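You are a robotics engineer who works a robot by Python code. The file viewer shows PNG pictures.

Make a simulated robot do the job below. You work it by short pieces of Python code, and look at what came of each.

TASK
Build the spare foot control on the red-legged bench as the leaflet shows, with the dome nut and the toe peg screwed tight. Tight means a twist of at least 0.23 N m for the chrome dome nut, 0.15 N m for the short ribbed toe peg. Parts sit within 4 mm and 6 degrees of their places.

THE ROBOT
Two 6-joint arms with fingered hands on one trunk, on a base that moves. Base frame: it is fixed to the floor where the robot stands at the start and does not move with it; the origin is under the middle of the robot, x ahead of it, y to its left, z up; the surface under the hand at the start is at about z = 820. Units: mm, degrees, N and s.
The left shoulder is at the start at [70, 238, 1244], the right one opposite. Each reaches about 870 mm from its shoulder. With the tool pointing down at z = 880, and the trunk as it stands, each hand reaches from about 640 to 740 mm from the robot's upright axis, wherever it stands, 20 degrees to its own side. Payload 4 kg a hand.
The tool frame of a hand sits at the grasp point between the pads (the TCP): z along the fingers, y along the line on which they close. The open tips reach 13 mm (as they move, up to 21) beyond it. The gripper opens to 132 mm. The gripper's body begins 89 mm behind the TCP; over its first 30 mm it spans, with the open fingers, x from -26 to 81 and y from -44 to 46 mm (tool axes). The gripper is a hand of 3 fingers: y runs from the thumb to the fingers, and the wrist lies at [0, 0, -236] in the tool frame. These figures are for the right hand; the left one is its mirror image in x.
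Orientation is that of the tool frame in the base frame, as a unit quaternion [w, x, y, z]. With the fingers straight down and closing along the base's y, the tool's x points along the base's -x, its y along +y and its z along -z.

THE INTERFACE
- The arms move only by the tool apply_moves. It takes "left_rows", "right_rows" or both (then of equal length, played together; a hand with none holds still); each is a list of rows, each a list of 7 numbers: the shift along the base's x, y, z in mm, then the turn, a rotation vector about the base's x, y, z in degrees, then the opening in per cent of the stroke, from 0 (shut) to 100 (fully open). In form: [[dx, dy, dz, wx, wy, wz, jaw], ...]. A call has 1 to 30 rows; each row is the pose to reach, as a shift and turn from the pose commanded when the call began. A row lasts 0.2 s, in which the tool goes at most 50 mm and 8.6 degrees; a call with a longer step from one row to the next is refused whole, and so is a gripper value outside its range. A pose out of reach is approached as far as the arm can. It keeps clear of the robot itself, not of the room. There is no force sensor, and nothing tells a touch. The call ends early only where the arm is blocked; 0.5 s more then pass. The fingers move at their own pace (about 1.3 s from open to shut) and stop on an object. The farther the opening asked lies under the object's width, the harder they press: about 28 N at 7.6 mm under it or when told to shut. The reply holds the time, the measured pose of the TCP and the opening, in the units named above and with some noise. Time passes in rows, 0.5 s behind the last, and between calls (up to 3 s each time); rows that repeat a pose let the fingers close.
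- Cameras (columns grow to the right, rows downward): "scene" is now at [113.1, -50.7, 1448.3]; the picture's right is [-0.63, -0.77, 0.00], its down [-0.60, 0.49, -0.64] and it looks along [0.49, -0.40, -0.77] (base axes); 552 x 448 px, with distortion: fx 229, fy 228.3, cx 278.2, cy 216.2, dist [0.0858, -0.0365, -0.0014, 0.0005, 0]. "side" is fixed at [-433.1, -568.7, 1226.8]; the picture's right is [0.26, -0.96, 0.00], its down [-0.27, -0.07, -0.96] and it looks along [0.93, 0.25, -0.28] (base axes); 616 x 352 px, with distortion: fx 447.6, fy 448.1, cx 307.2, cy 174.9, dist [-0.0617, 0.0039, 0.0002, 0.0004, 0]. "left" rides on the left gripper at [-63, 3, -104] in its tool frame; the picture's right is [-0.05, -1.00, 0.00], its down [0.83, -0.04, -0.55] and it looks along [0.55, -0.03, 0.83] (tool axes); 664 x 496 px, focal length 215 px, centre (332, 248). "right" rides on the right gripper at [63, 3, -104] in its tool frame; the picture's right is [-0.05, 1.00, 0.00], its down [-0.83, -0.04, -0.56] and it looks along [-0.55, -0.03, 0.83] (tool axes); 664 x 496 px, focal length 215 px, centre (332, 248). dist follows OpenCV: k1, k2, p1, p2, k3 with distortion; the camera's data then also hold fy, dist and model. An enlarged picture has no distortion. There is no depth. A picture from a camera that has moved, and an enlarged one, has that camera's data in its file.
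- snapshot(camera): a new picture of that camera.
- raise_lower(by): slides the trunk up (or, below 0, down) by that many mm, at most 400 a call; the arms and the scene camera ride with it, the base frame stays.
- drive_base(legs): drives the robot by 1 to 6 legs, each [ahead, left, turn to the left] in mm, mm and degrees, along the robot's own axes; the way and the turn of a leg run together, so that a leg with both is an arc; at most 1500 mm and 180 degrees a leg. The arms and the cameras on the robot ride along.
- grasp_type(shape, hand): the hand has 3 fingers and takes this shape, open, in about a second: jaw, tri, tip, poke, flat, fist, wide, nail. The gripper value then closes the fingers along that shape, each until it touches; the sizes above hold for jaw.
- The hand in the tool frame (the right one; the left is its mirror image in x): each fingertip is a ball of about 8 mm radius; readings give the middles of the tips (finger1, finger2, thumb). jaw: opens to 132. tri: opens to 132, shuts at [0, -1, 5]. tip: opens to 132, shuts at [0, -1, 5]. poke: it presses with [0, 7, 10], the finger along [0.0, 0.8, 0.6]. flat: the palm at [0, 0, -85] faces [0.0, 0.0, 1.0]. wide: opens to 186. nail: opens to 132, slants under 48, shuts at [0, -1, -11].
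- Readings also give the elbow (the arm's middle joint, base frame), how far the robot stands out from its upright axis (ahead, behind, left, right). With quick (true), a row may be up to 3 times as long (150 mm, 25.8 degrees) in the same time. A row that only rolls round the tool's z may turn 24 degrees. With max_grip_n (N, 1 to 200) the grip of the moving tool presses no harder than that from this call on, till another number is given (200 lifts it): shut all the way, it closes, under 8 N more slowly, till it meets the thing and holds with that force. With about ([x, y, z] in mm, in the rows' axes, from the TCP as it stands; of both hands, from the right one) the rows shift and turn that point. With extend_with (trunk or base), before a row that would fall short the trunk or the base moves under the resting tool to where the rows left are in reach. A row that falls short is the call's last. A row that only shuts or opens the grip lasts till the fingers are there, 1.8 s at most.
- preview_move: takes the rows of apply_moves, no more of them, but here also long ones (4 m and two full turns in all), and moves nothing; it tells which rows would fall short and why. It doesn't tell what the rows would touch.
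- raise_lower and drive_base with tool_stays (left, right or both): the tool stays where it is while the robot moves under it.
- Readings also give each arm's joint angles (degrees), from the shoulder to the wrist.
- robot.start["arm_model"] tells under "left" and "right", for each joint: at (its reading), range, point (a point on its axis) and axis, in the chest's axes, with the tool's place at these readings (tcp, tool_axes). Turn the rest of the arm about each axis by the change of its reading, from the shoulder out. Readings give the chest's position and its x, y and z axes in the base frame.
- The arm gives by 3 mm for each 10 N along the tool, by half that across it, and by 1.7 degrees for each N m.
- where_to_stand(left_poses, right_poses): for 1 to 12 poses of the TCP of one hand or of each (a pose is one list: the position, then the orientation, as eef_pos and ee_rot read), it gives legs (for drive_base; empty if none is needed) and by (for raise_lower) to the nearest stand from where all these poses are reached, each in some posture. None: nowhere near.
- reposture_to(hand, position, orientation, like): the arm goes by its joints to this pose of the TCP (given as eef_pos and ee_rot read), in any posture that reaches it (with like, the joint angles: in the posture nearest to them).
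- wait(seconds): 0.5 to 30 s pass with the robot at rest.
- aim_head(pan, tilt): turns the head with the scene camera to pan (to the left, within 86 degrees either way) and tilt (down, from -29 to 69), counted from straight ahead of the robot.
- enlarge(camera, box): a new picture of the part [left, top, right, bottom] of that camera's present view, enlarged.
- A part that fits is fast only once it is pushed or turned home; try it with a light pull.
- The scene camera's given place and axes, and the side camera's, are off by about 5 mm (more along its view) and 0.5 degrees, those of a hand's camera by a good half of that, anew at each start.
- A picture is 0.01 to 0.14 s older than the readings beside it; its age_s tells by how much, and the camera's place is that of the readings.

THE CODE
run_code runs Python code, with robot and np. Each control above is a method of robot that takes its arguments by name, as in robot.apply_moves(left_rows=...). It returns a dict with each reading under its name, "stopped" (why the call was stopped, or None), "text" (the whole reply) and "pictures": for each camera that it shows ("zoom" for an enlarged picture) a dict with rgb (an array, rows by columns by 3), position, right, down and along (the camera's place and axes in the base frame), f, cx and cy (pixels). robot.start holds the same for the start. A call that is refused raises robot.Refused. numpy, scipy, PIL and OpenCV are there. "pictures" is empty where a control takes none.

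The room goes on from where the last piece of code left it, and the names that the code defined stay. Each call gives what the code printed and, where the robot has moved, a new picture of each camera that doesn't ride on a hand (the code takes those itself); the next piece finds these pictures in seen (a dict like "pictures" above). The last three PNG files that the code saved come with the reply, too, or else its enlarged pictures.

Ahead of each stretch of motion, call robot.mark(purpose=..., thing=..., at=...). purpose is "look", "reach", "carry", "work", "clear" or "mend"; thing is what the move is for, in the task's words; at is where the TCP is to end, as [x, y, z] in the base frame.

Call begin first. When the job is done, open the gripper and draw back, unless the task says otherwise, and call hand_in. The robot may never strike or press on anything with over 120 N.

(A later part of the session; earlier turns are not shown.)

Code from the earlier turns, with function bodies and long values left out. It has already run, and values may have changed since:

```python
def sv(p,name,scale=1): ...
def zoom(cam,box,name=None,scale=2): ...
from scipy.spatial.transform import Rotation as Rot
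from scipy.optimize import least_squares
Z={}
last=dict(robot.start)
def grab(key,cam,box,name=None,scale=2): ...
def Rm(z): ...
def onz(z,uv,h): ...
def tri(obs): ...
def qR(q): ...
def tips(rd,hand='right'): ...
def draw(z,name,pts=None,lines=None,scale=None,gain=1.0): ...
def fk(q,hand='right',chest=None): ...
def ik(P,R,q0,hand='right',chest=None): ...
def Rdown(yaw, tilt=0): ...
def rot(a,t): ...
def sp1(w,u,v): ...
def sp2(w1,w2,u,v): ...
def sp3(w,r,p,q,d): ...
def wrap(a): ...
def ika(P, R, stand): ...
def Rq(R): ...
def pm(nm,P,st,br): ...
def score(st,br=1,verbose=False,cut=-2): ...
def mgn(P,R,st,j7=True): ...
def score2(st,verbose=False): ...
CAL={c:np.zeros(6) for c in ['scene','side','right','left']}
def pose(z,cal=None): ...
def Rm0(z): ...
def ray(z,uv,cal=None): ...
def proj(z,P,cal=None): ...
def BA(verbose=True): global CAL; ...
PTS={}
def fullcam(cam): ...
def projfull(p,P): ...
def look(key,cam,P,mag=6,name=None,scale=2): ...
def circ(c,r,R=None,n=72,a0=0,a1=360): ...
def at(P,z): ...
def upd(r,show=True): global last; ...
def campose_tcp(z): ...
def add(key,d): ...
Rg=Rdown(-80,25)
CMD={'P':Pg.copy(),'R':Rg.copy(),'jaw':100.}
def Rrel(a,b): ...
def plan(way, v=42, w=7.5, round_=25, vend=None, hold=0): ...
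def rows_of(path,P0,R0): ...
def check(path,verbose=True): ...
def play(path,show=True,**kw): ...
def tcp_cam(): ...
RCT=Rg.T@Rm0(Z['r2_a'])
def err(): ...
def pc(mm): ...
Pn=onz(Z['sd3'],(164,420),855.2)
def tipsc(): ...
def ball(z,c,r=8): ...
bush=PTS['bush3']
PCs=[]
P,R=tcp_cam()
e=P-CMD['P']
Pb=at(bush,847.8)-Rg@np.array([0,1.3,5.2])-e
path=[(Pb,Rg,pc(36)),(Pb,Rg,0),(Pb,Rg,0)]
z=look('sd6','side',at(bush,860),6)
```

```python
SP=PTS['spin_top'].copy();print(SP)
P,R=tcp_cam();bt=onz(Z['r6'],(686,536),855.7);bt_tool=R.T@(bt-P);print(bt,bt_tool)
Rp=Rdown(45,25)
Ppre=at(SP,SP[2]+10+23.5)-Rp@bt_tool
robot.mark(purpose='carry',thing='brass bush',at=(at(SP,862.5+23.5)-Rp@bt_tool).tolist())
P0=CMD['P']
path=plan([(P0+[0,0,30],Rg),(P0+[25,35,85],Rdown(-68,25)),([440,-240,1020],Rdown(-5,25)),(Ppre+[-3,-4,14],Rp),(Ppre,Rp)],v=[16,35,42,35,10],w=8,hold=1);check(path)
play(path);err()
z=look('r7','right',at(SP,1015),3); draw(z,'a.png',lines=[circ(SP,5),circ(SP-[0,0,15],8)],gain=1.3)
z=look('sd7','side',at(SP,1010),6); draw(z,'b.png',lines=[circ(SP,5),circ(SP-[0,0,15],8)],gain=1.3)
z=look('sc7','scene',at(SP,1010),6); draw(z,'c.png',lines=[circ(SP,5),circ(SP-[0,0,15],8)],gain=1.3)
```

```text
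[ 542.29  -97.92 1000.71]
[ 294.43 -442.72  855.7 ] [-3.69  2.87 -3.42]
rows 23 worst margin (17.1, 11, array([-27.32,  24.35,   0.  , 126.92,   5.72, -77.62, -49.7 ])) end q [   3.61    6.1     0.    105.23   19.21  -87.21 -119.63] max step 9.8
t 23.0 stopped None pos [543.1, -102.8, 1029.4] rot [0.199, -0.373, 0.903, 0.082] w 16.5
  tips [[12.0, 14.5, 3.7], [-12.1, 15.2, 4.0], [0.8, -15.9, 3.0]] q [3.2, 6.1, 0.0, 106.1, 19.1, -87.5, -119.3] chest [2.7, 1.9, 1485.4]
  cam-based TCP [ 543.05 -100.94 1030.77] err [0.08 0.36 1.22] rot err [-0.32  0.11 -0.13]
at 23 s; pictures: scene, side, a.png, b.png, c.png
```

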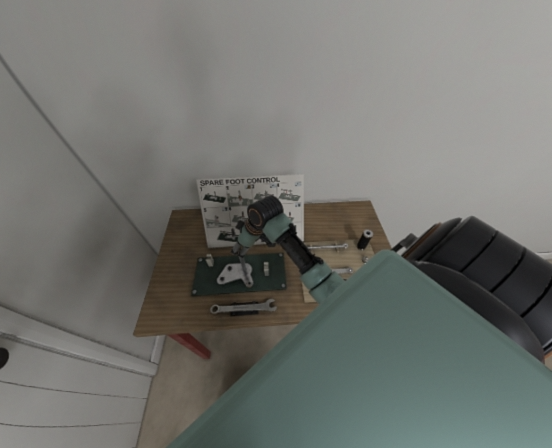

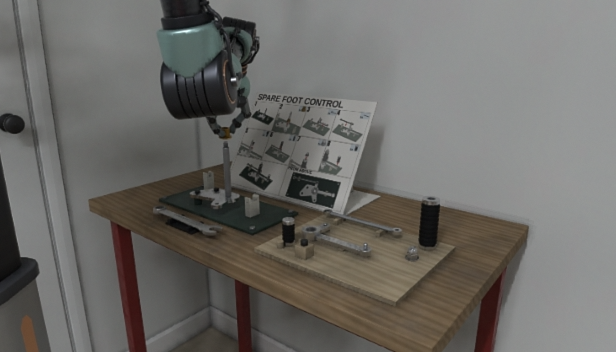

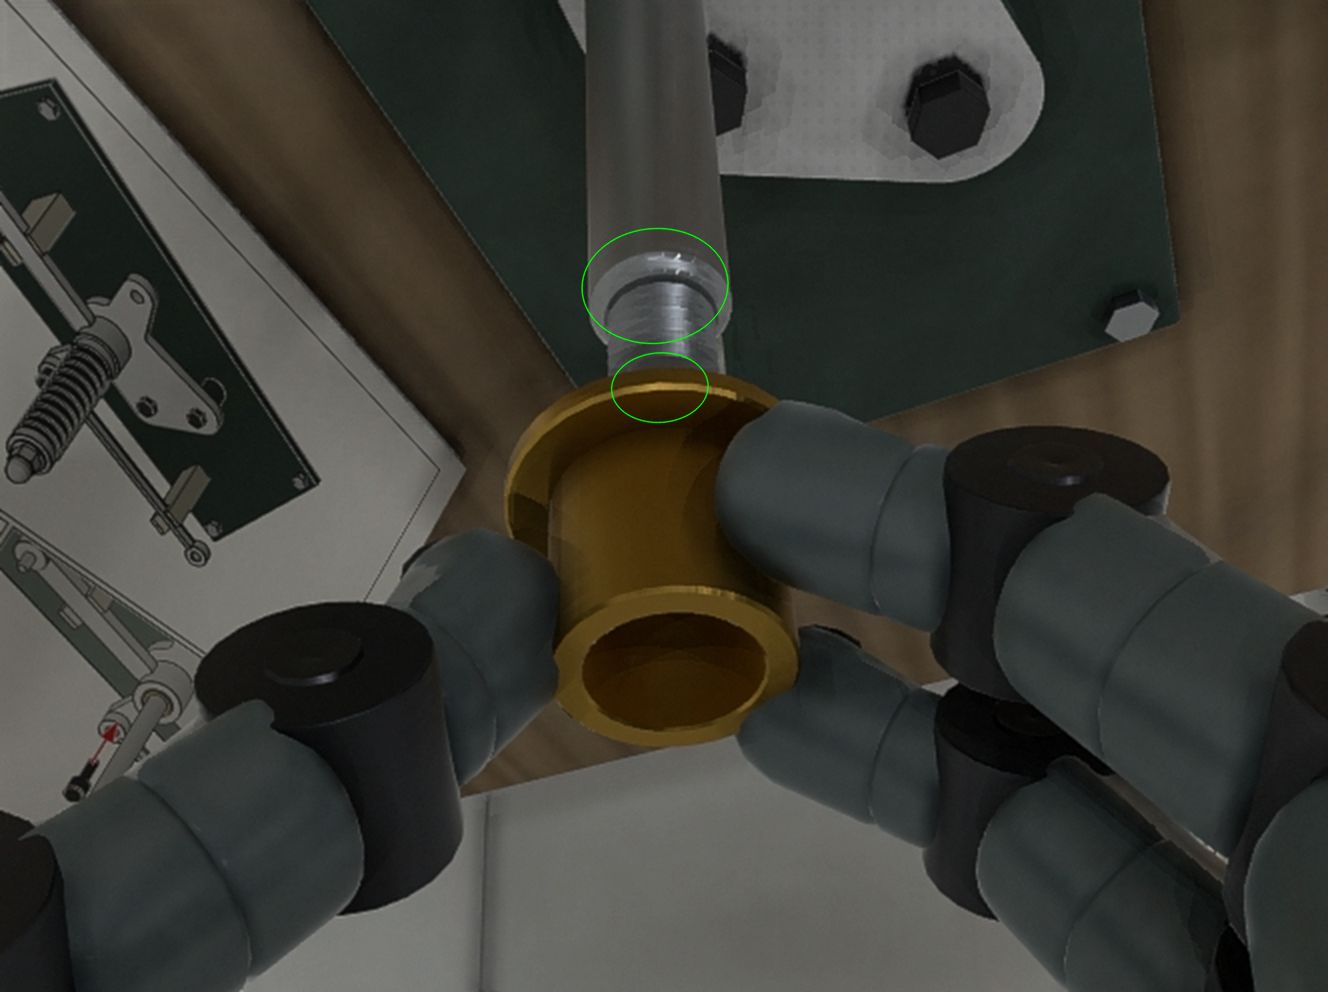

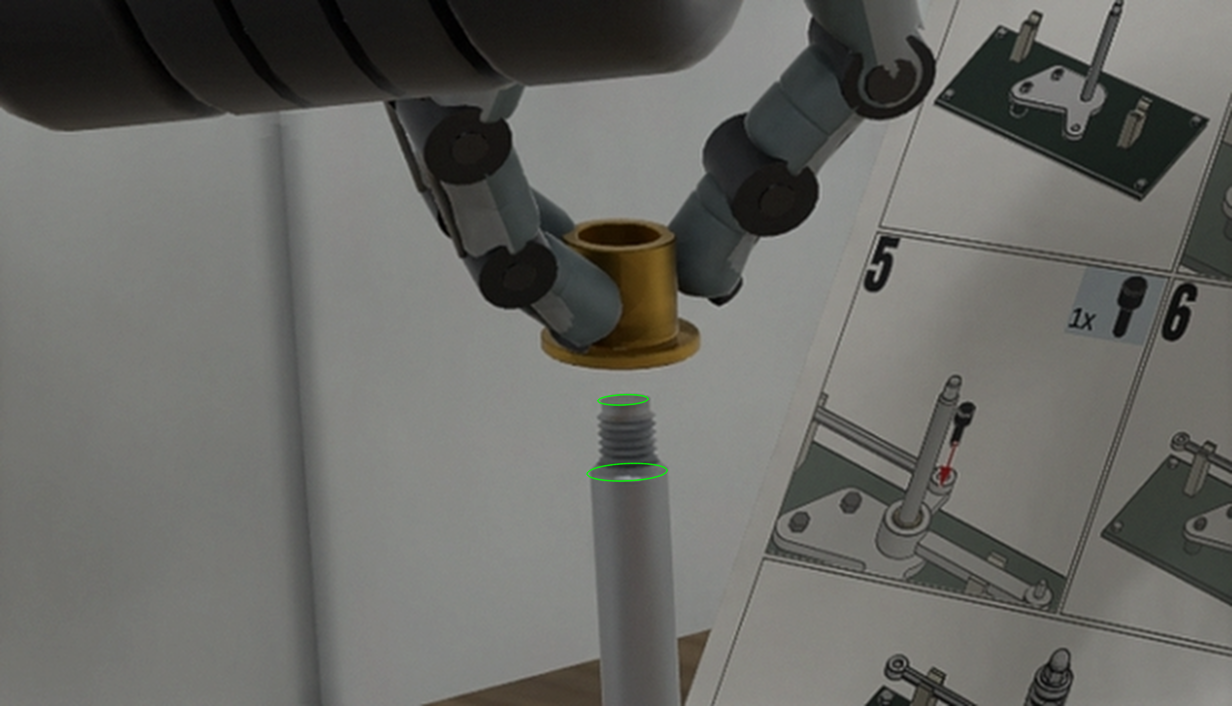

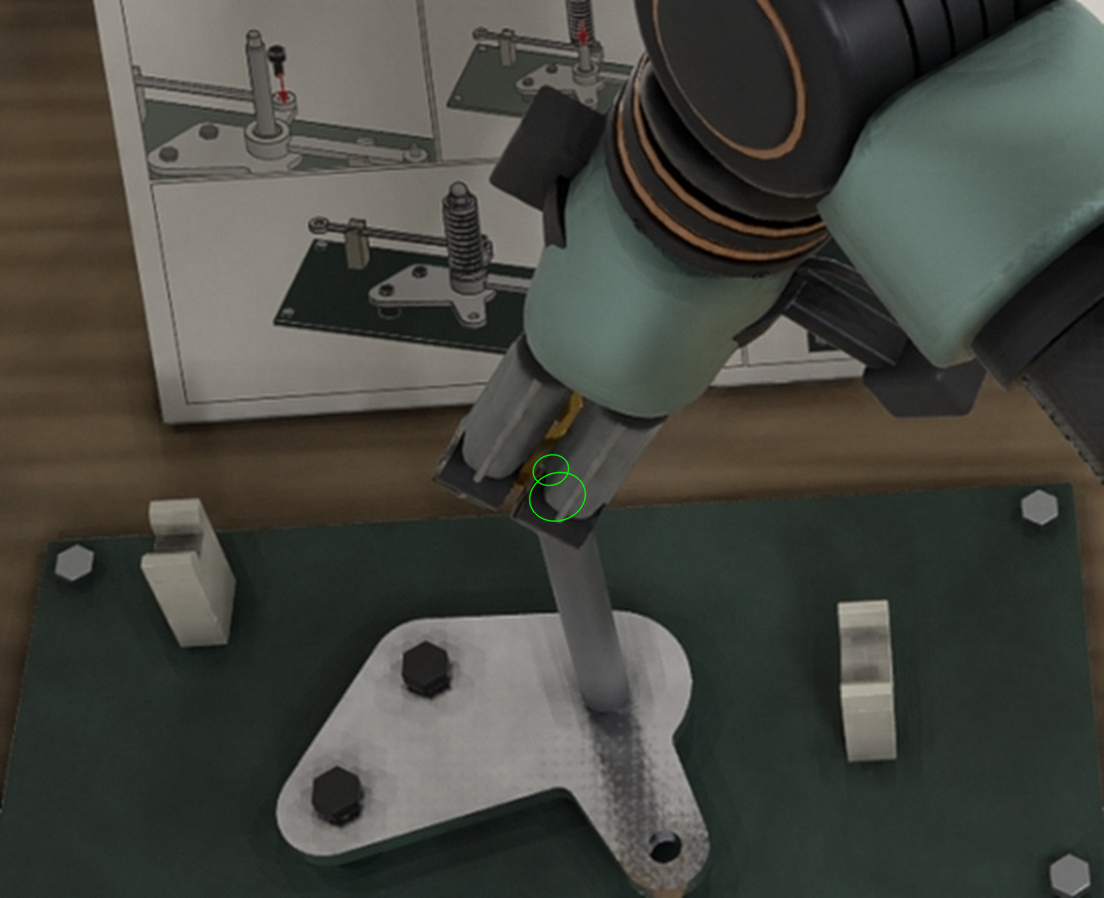

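```python
from scipy.ndimage import map_coordinates,gaussian_filter
def edges(z,pts,w):
    # strongest edge along the normal of a projected curve (saved-scale pixels)
    if '_im' not in z: z['_im']=np.stack([gaussian_filter(np.sqrt(np.asarray(z['rgb'],float)[...,c]+8),0.6) for c in range(3)])
    s=z['scale'];uv=proj(z,pts);t=np.gradient(uv,axis=0);t/=np.linalg.norm(t,axis=1)[:,None]+1e-9;n=np.stack([-t[:,1],t[:,0]],1)
    ds=np.arange(-w,w+.01,0.5);G=0
    for c in range(3):
        pr=0
        for k in (-2,0,2):
            q=uv[:,None]+ds[None,:,None]*n[:,None]+k*t[:,None];q=(q+.5)/s-.5
            pr=pr+map_coordinates(z['_im'][c],[q[...,1],q[...,0]],order=1,mode='nearest')
        G=G+np.gradient(pr,axis=1)**2
    G=gaussian_filter(np.sqrt(G),(0,1.5))*np.exp(-0.5*(ds/(1.2*w))**2);i=G.argmax(1);st=G[np.arange(len(i)),i]
    ok=(i>0)&(i<len(ds)-1)&(st>0.08)
    return uv+ds[i][:,None]*n,n,ok*np.minimum(st/0.3,1)
def fit(views,x0,ws=(8,5,4),prior=None):
    # views: list of (picture, model(x)->list of 3D curves)
    x=np.array(x0,float)
    for w in ws:
        E=[[edges(z,c,w) for c in m(x)] for z,m in views]
        def res(y):
            r=[]
            for (z,m),e in zip(views,E):
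                for c,(q,n,wt) in zip(m(y),e): r.append(((proj(z,c)-q)*n).sum(1)*wt)
            if prior is not None: r.append((y-np.array(x0))/np.array(prior)*5)
            return np.concatenate(r)
        s=least_squares(res,x,loss='cauchy',f_scale=1.0);x=s.x
    return x,float(np.median(np.abs(s.fun[s.fun!=0])))
def az(z,c):
    o,_=pose(z);return np.degrees(np.arctan2(o[1]-c[1],o[0]-c[0]))
def arc(z,c,r,a0=-90,a1=90,n=40,R=None):
    a=az(z,c);return circ(c,r,R,n,a+a0,a+a1)
def sil(z,c0,c1,r,n=20,sides=(1,-1)):
    o,_=pose(z);c0=np.array(c0,float);c1=np.array(c1,float);ax=(c1-c0)/np.linalg.norm(c1-c0);d=o-c0;d-=ax*(d@ax);D=np.linalg.norm(d);d/=D;p=np.cross(ax,d)
    return [np.linspace(c0,c1,n)+r*(d*r/D+s*p*np.sqrt(1-(r/D)**2)) for s in sides]
def shifted(z,x,Pref):
    # copy of the picture whose camera is moved so that a thing fitted at x lies at Pref
    z2=dict(z);z2['position']=np.array(z['position'])+np.array(Pref)-np.array(x);return z2
zr,zs=Z['r7'],Z['sd7']
def m_spin(z,tip=True):
    return lambda x: sil(z,[x[0],x[1],x[2]-17],[x[0],x[1],x[2]-50],7.95)+[arc(z,[x[0],x[1],x[2]-15.2],7.95,-80,80)]+([circ(x,5,n=40)] if tip else [])
x0=onz(zr,(660,309),SP[2]-15.2)
xr,e=fit([(zr,lambda x:m_spin(zr,False)([x[0],x[1],SP[2]]))],x0[:2]);print('spindle in hand cam',xr,e,SP)
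xs,e=fit([(zs,lambda x:m_spin(zs)([SP[0],x[0],x[1]]))],SP[1:]);print('spindle in side',xs,e)
zr2=shifted(zr,[*xr,SP[2]],SP);zs2=shifted(zs,[SP[0],*xs],SP)
def m_bush(z,hand):
    def m(x):
        R=Rot.from_rotvec(np.radians([x[3],x[4],0])).as_matrix();c=np.array(x[:3]);up=R[:,2];t=c+up*23.3
        if hand: return [circ(t,8.3,R,50),arc(z,t,11.5,110,230,R=R),arc(z,c,16,-70,35,R=R)]
        return [circ(t,8.3,R,50),arc(z,c,16,-80,80,R=R)]+sil(z,c+up*5,c+up*12,11.5,sides=(1,))
    return m
t0,_=tri([(zr2,(674,673)),(zs2,(620,233))]);print(t0,_)
xb,e=fit([(zr2,m_bush(zr2,1)),(zs2,m_bush(zs2,0))],[t0[0],t0[1],t0[2]-23.3,0,0],ws=(10,6,4),prior=[9,9,9,9,9]);print('bush bottom',xb,e,'offset',xb[:3]-SP)
draw(zr2,'a.png',lines=m_bush(zr2,1)(xb)+m_spin(zr2,0)(SP),gain=1.5);draw(zs2,'b.png',lines=m_bush(zs2,0)(xb)+m_spin(zs2)(SP),gain=1.5)
```

```text
spindle in hand cam [544.19 -95.4 ] 0.4831734993889445 [ 542.29  -97.92 1000.71]
spindle in side [ -98.34 1000.88] 0.7447458620037783
[ 541.14  -99.57 1034.91] [0.02 0.02]
bush bottom [ 543.33  -97.6  1011.5     4.37   -4.75] 0.4965759847718977 offset [ 1.04  0.32 10.78]
at 23 s; pictures: a.png, b.png
```

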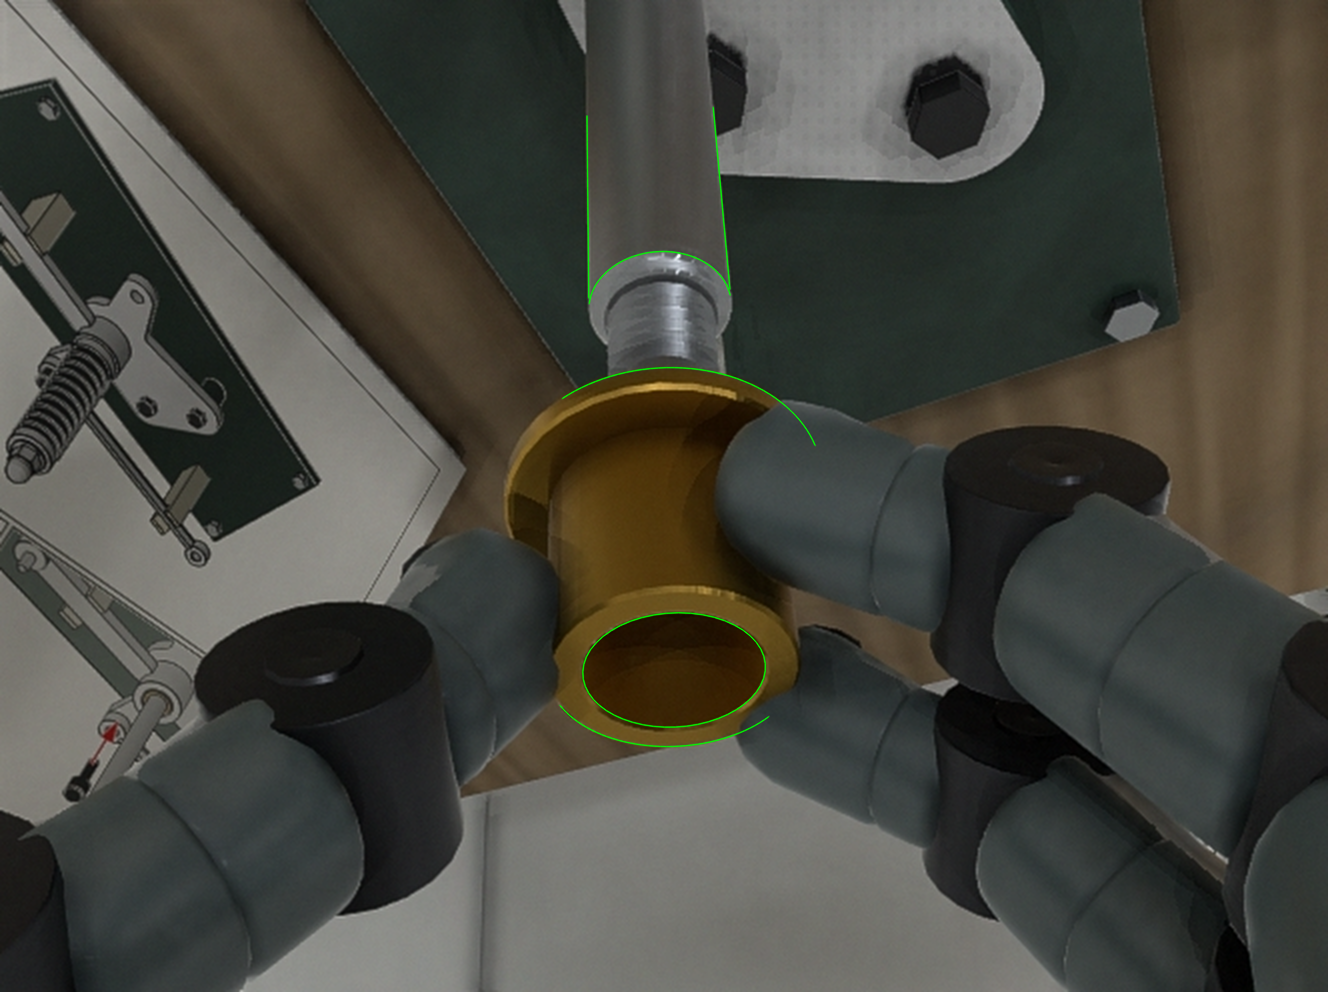

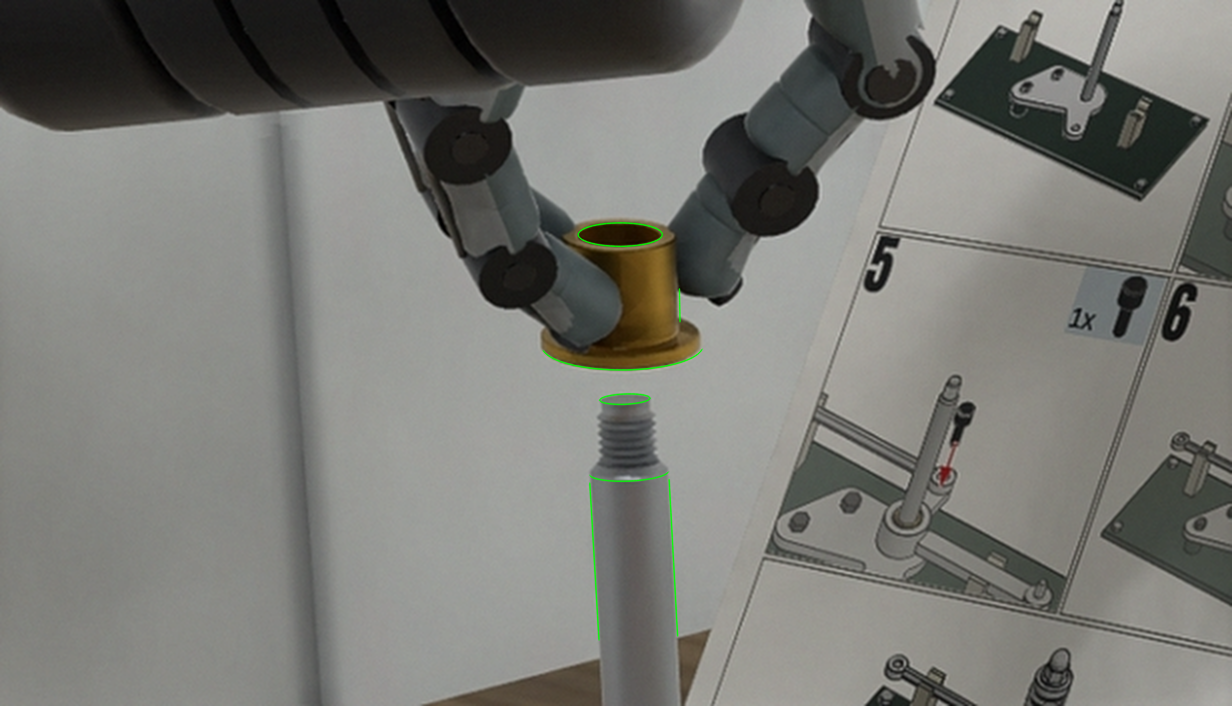

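```python
Rb=Rot.from_rotvec(np.radians([xb[3],xb[4],0])*0.95).as_matrix()
R1=Rb.T@CMD['R'];off=Rb.T@(CMD['P']-xb[:3])   # TCP relative to the bush's bottom
print(off,np.degrees(np.arccos(-R1[2,2])))
path=plan([(at(SP,SP[2]+4)+off,R1),(at(SP,SP[2]-22)+off,R1),(at(SP,SP[2]-42)+off,R1)],v=[4,6,9],w=3,hold=0);check(path)
play(path);err()
z=look('r8','right',at(SP,975),3); draw(z,'a.png',lines=[circ(SP,5),circ(SP-[0,0,42],16)],gain=1.3)
z=look('sd8','side',at(SP,980),6); draw(z,'b.png',lines=[circ(SP,5),circ(SP-[0,0,42],16)],gain=1.3)
```

```text
[ 1.07 -2.38 18.25] 18.87567792188801
rows 11 worst margin (22.9, 3, array([   6.61,    3.31,    0.  ,  101.49,   13.72,  -92.1 , -120.57])) end q [   5.49    2.93    0.     95.33   13.34  -85.08 -122.27] max step 2.1
t 25.5 stopped None pos [544.6, -100.4, 977.2] rot [0.151, -0.375, 0.912, 0.064] w 16.5
  tips [[12.0, 14.5, 3.7], [-12.1, 15.2, 4.0], [0.8, -15.9, 3.0]] q [5.6, 2.7, 0.0, 95.6, 13.1, -85.2, -122.0] chest [2.8, 1.9, 1485.4]
  cam-based TCP [542.79 -99.53 976.16] err [-0.57  0.78 -0.8 ] rot err [-0.1   0.13 -0.09]
at 26 s; pictures: scene, side, a.png, b.png
```

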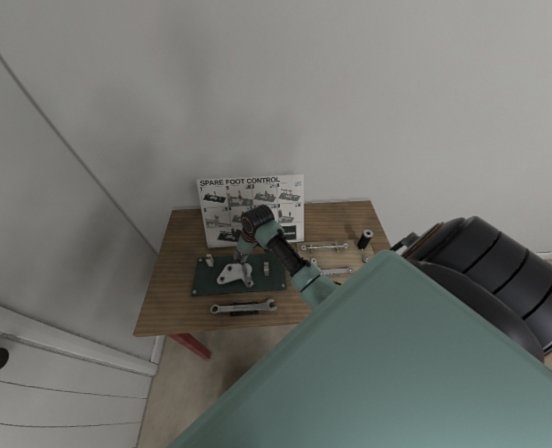

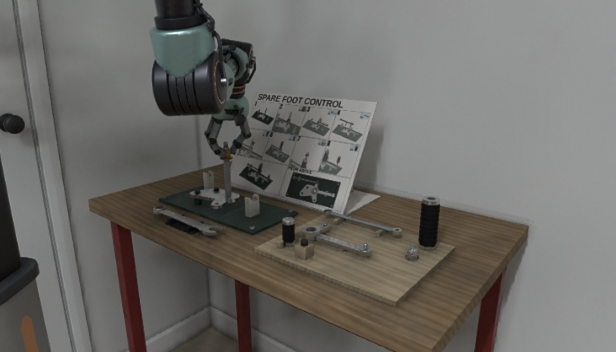

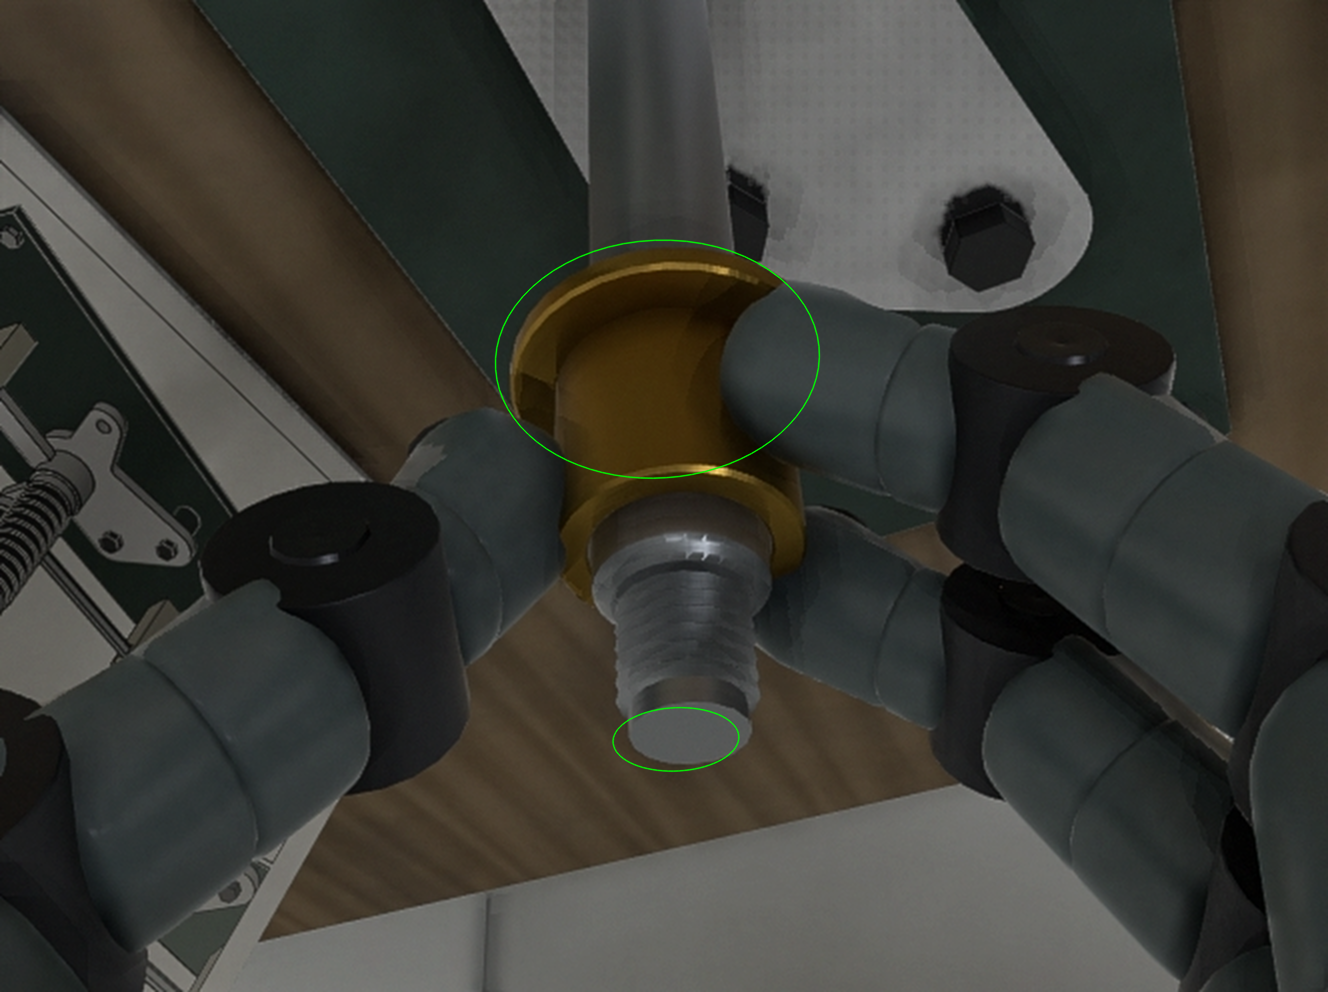

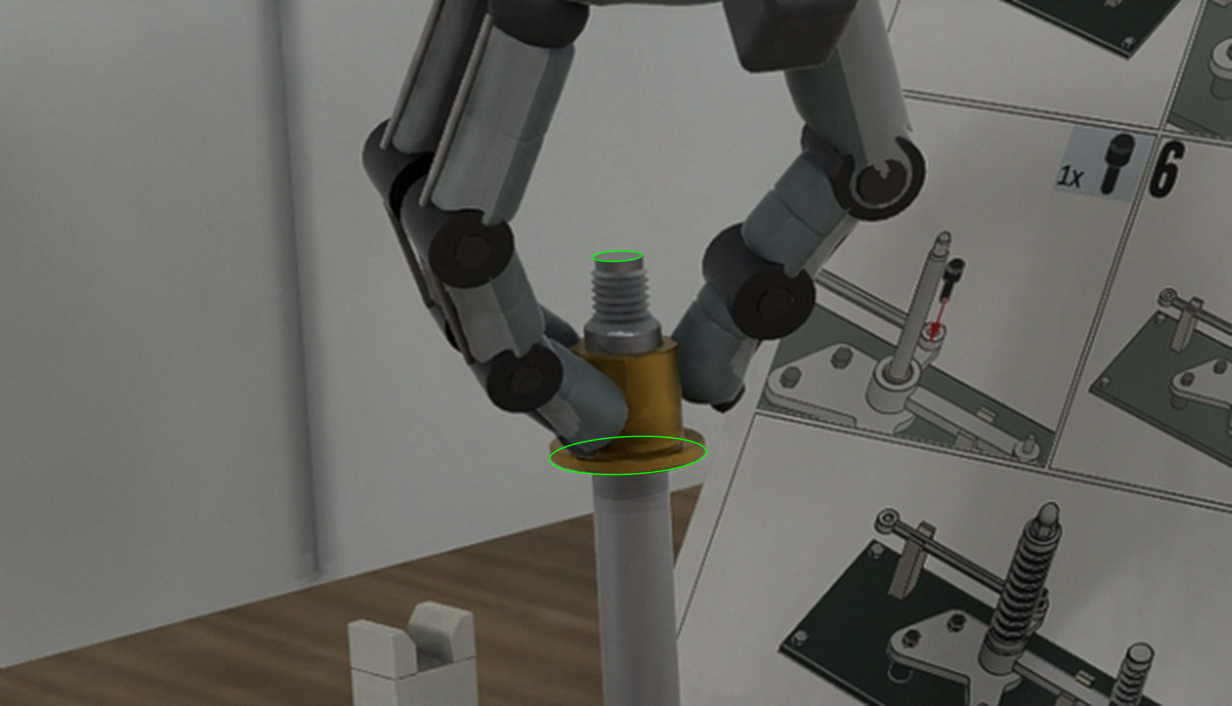

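```python
gp=np.array([-0.8,2.0,3.5])
G=CMD['P']+CMD['R']@gp;print(G)
R2=CMD['R']@Rot.from_euler('y',-7.5,degrees=True).as_matrix();print(np.degrees(np.arccos(-R2[2,2])))
dz=(SP[2]-42)-862.6
path=plan([(G-[0,0,32]-R2@gp,R2),(G-[0,0,dz-10]-R2@gp,R2),(G-[0,0,dz]-R2@gp,R2)],v=[10,16,6],w=3,hold=0);check(path)
play(path,max_grip_n=9);err()
z=look('r9','right',at(SP,880),2.5); draw(z,'a.png',lines=[circ(at(SP,862.4),16)],gain=1.3)
z=look('sd9','side',at(SP,900),4); draw(z,'b.png',lines=[circ(SP,5),circ(at(SP,862.4),16)],gain=1.5)
```

```text
[543.27 -97.54 973.92]
26.375174049787
rows 11 worst margin (26.1, 0, array([   5.08,    3.14,    0.  ,   95.22,   13.87,  -84.07, -122.38])) end q [   2.51    4.49    0.     78.93   21.38  -60.42 -129.56] max step 3.9
t 27.9 stopped None pos [543.8, -101.6, 880.9] rot [0.209, -0.369, 0.901, 0.086] w 15.9
  tips [[12.2, 14.3, 4.8], [-11.3, 15.7, 5.0], [-0.4, -16.3, 3.7]] q [2.5, 4.3, 0.0, 79.4, 20.7, -60.8, -129.1] chest [2.4, 2.1, 1485.4]
  cam-based TCP [ 541.51 -100.79  881.6 ] err [-1.57 -0.22  1.02] rot err [-0.56  0.19 -0.05]
at 28 s; pictures: scene, side, a.png, b.png
```

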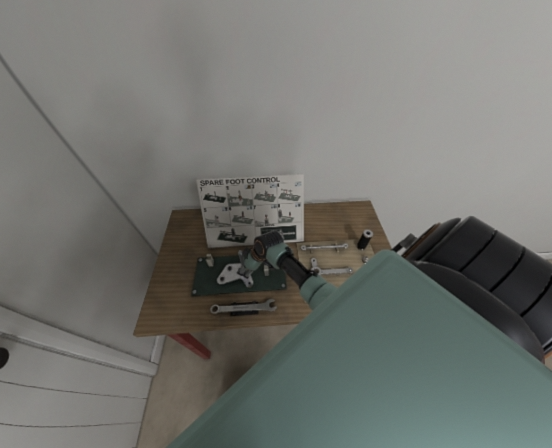

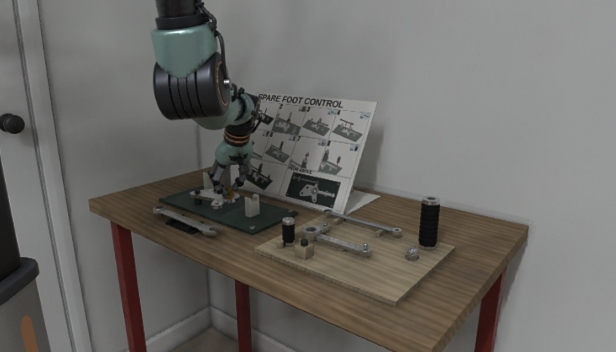

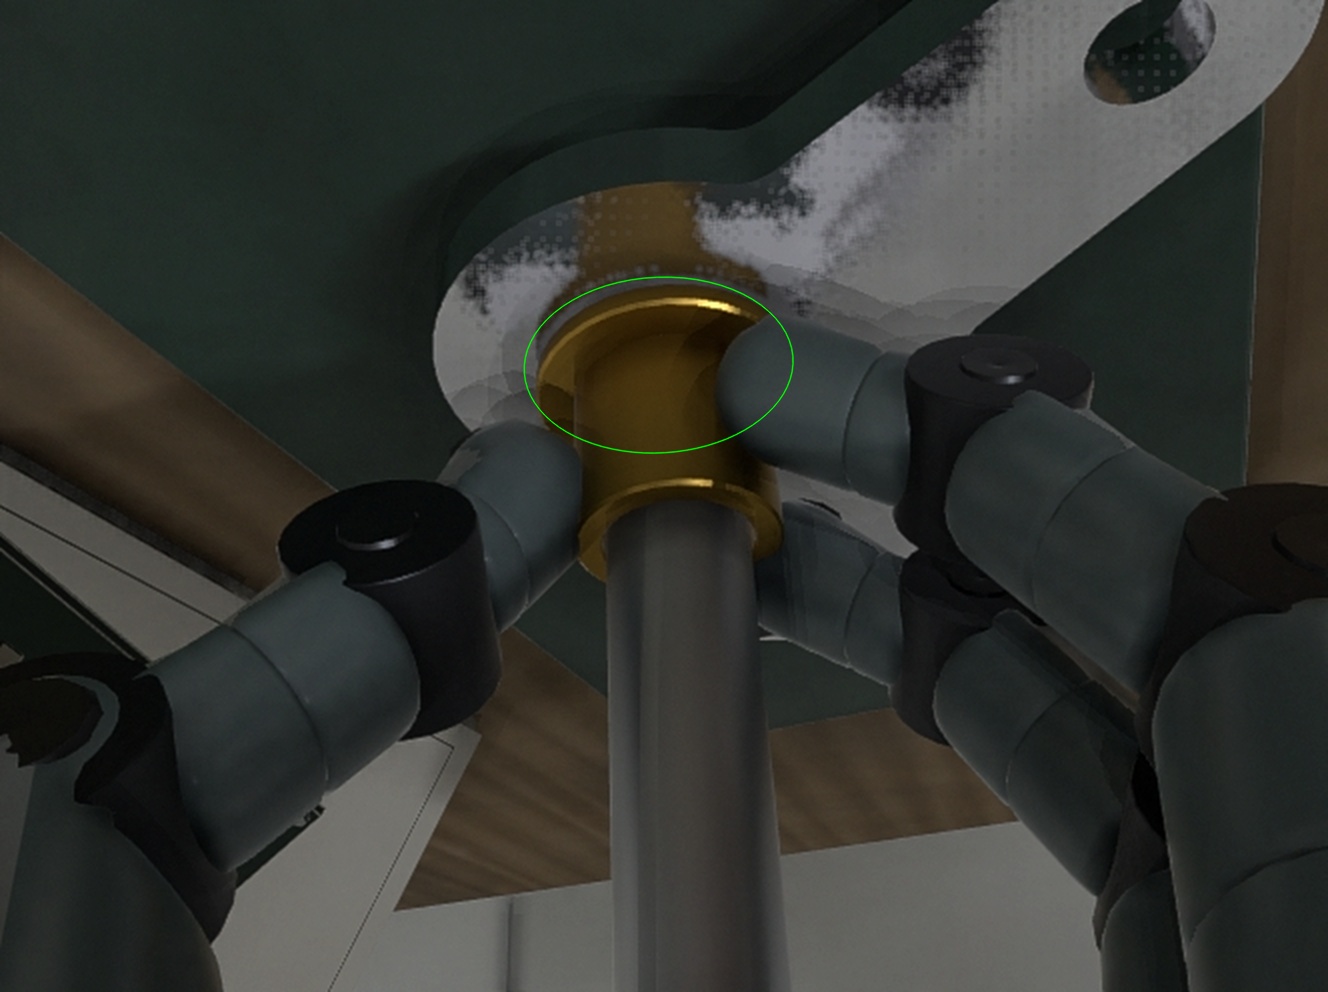

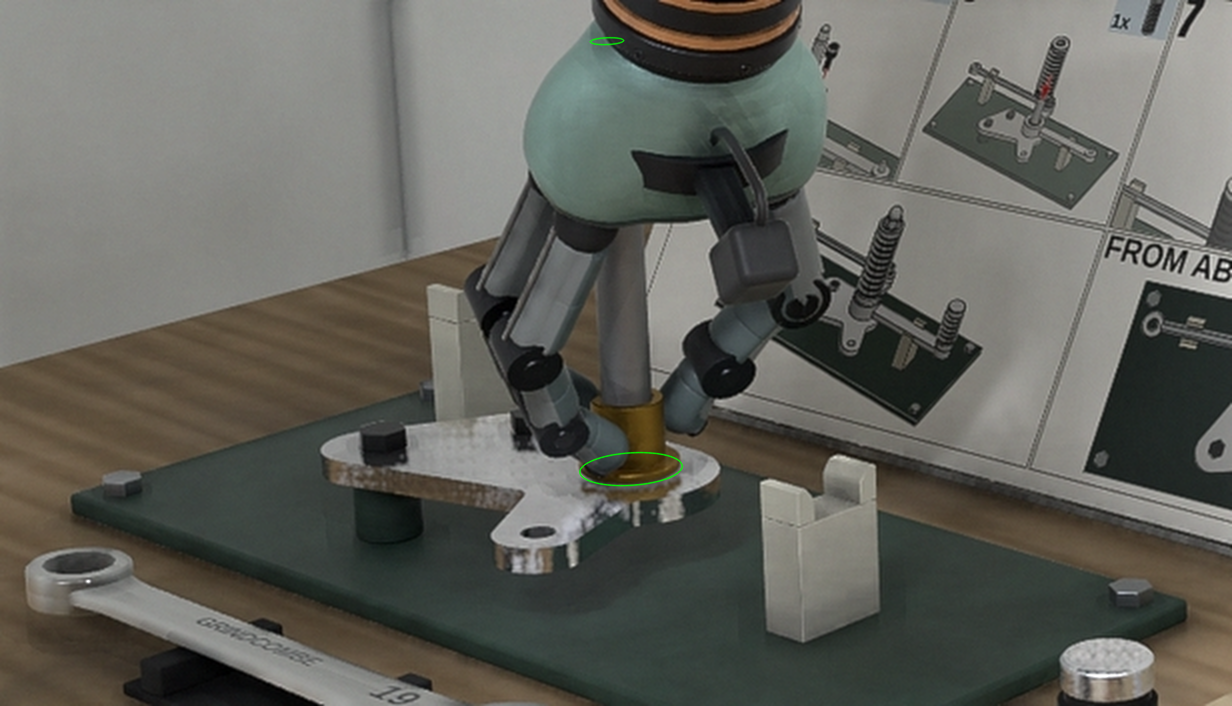

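```python
P0=CMD['P'].copy();R_=CMD['R'].copy()
play([(P0-[0,0,1.2],R_,0),(P0-[0,0,1.2],R_,0)],show=False)
robot.mark(purpose='clear',thing='brass bush',at=(P0+[-25,-28,45]).tolist())
play([(P0-[0,0,1.2],R_,pc(38))],show=False)
hub=PTS['hub_top'];stud=PTS['stud_top'];dL=at(stud,0)-at(hub,0);print(np.linalg.norm(dL));dL/=np.linalg.norm(dL)
yawL=np.degrees(np.arctan2(-dL[1],-dL[0]));RL=Rdown(yawL);print(yawL)
PL_=at(hub+dL*46,846.2)
robot.mark(purpose='reach',thing='lever',at=PL_.tolist())
path=plan([(P0+[-22,-25,38],R_),([455,-250,945],Rdown(56,12)),(PL_+[6,14,75],RL),(PL_+[0,0,38],RL,pc(36))],v=[20,40,40,22],w=6);check(path)
play(path);err()
z=grab('r10','right',[130,0,530,330]); draw(z,'a.png',list(PTS.values())+list(tipsc()),lines=[circ(hub,20),np.array([at(hub,844.6),at(stud,844.6)])],gain=1.3)
z=look('sd10','side',PL_+[0,0,10],4); draw(z,'b.png',list(PTS.values())+list(tipsc()),lines=[circ(hub,20)],gain=1.3)
z=look('sd10b','side',at(SP,880),6); draw(z,'c.png',lines=[circ(at(SP,862.4),16),circ(at(SP,885.7),11.5)],gain=1.5)
```

```text
134.84730030484866
66.4734394796253
rows 14 worst margin (27.8, 13, array([ -19.8 ,   40.42,    0.  ,   90.57,   40.31,  -70.71, -144.24])) end q [ -19.8    40.42    0.     90.57   40.31  -70.71 -144.24] max step 5.6
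t 32.9 stopped None pos [396.7, -388.5, 884.1] rot [-0.001, -0.547, 0.837, 0.0] w 36.0
  tips [[12.3, 26.0, 6.3], [-12.0, 26.4, 4.7], [-0.1, -27.0, 4.4]] q [-19.8, 40.3, 0.0, 91.1, 40.0, -71.1, -143.8] chest [2.2, -0.0, 1485.4]
  cam-based TCP [ 394.1  -386.06  885.35] err [-1.5   2.11  1.15] rot err [-0.31  0.07  0.09]
at 33 s; pictures: scene, side, a.png, b.png, c.png
```

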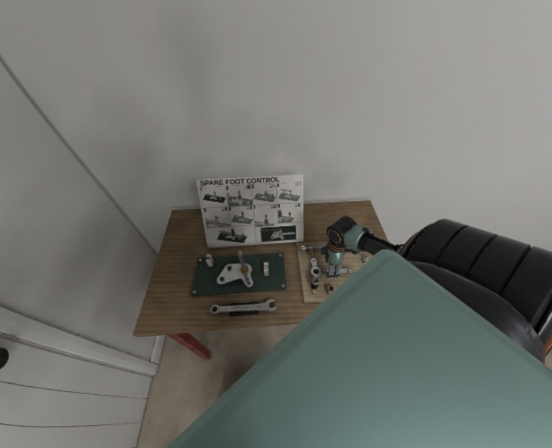

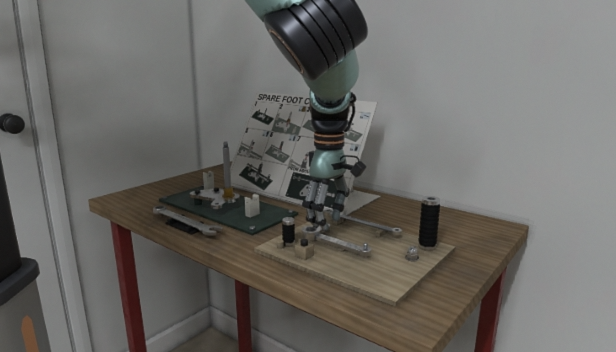

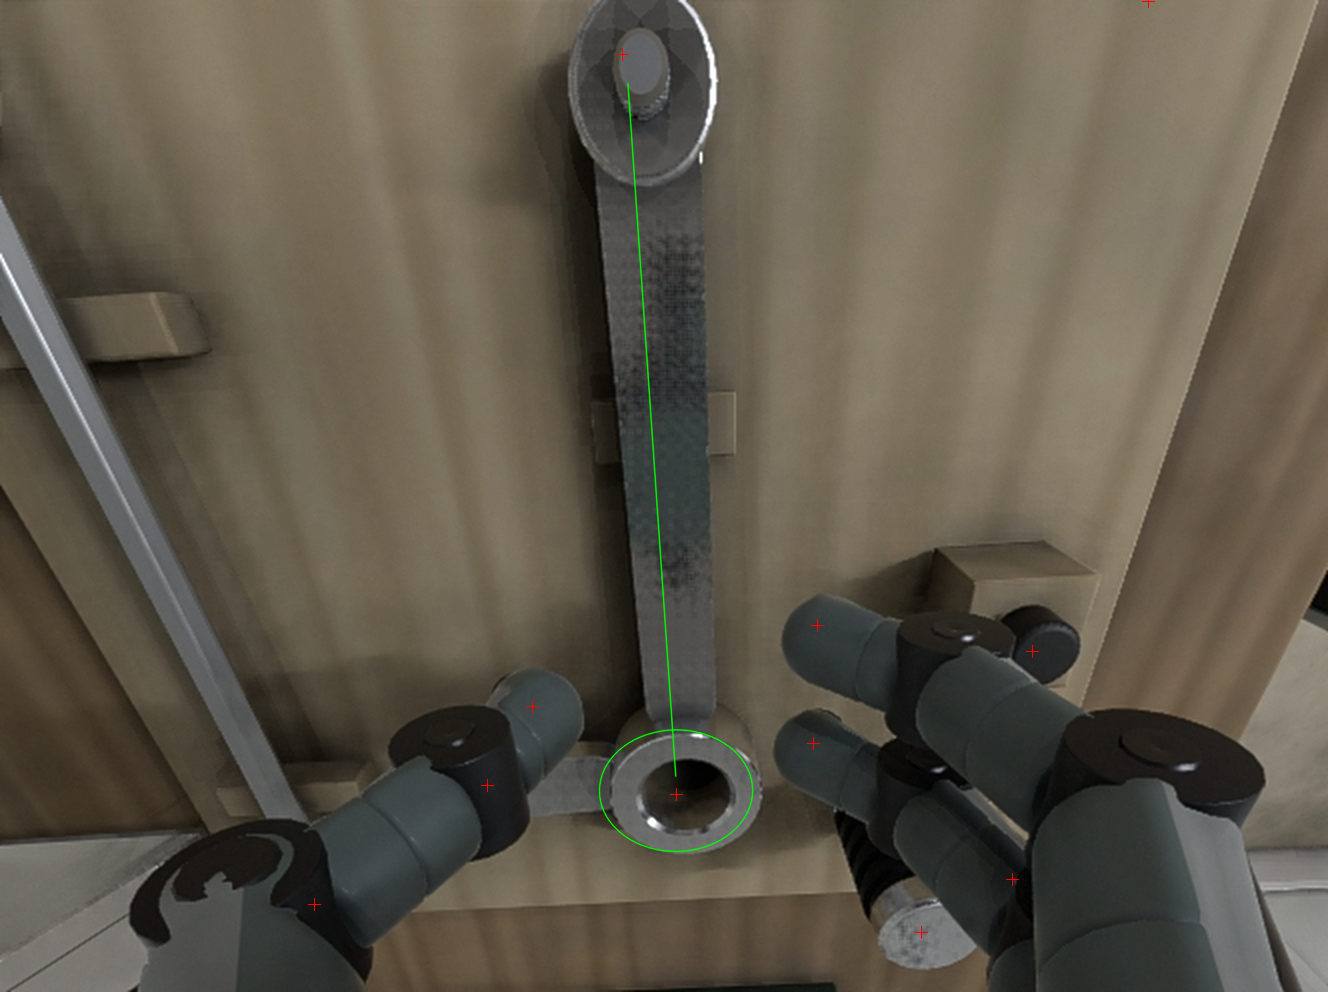

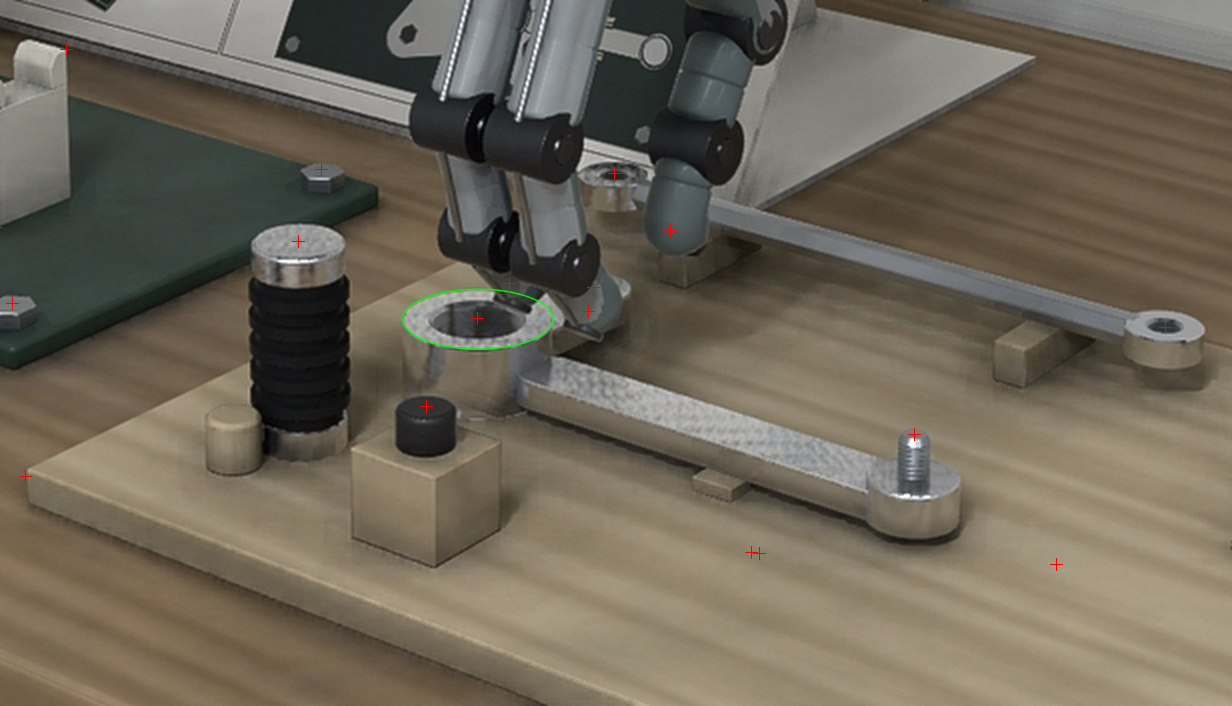

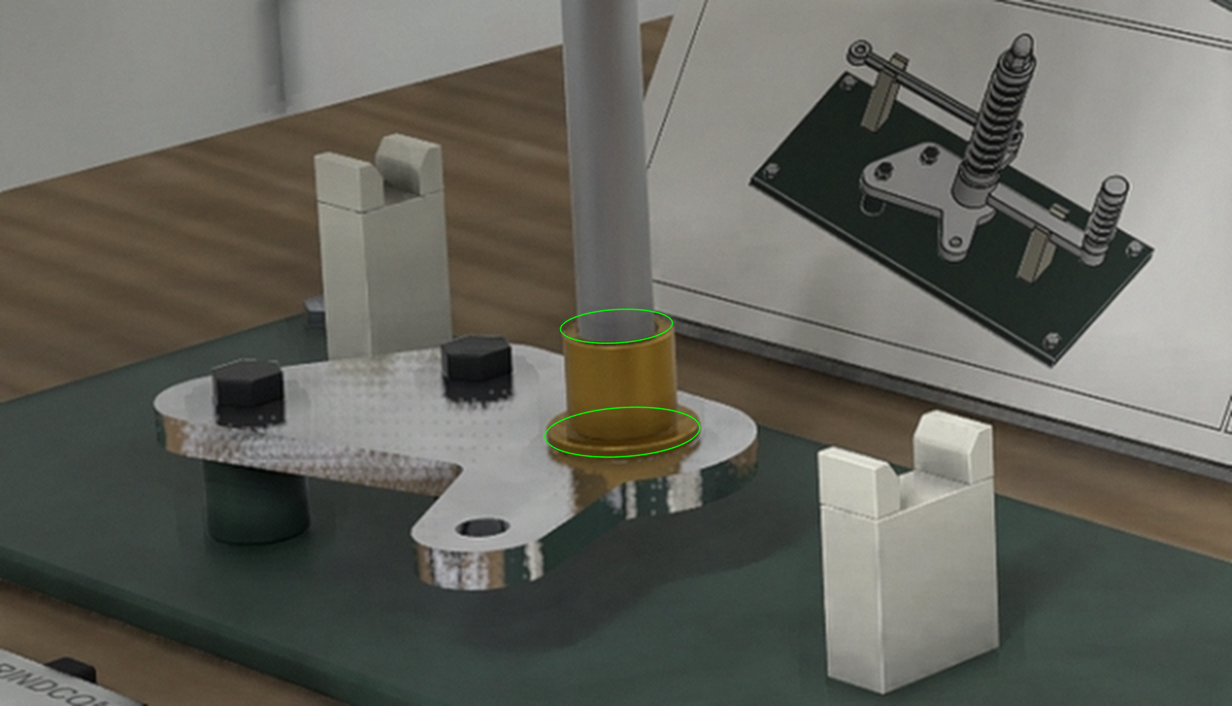

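```python
PCT=np.array([63.2,3.0,-104.3])
def bycmd(z,P=None,R=None):
    P=CMD['P'] if P is None else P;R=CMD['R'] if R is None else R
    z['given']=(np.array(z['position']),Rm0(z).copy());z['position']=P+R@PCT;z['_R']=R@RCT;return z
RCT=Rot.from_matrix([qR(Z[k]['state']['right_ee_rot']).T@Rm0(Z[k]) for k in ['r0_tray','r1_tray','r2_a','r3','r5','r6','r7','r8','r9','r10']]).mean().as_matrix();print(RCT.T.round(4).tolist())
print(np.array([qR(Z[k]['state']['right_ee_rot']).T@(Z[k]['position']-Z[k]['state']['right_eef_pos']) for k in ['r0_tray','r1_tray','r2_a','r3','r5','r6','r7','r8','r9','r10']]).mean(0))
z=bycmd(Z['r10'])
for nm,a,b_ in [('thumb',(540,712),(675,223)),('f1',(824,636),(594,306))]:
    P,e=tri([(z,a),('sd10',b_)]);print(nm,P,e,CMD['R'].T@(P-CMD['P']))
for nm,uv in [('hub_top',(686,796)),('stud_top',(641,63)),('pin_top',(1045,651))]:
    print(nm,onz(z,uv,PTS[nm][2])-PTS[nm])
zs=look('sd10c','side',[385,-415,840],6)
ed=lambda s,v_,h_: at(hub+dL*s,h_)+v_*np.array([dL[1],-dL[0],0])
draw(zs,'a.png',lines=[np.array([ed(25,9,h_),ed(120,8,h_)]) for h_ in (844.6,836.6)]+[circ(at(hub,832),20),circ(hub,20)],gain=1.3)
```

```text
[[-0.0512, 0.9987, -0.0008], [-0.8306, -0.043, -0.5552], [-0.5545, -0.0277, 0.8317]]
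[  63.07    3.73 -104.69]
thumb [ 417.81 -398.44  883.33] [0.22 0.22] [  0.56 -24.46   0.87]
f1 [ 366.46 -388.16  880.27] [0.2 0.2] [11.63 26.72  3.93]
hub_top [-1.33 -1.16  0.  ]
stud_top [-0.27  0.24  0.  ]
pin_top [-0.5  -1.94  0.  ]
at 33 s; pictures: a.png
```

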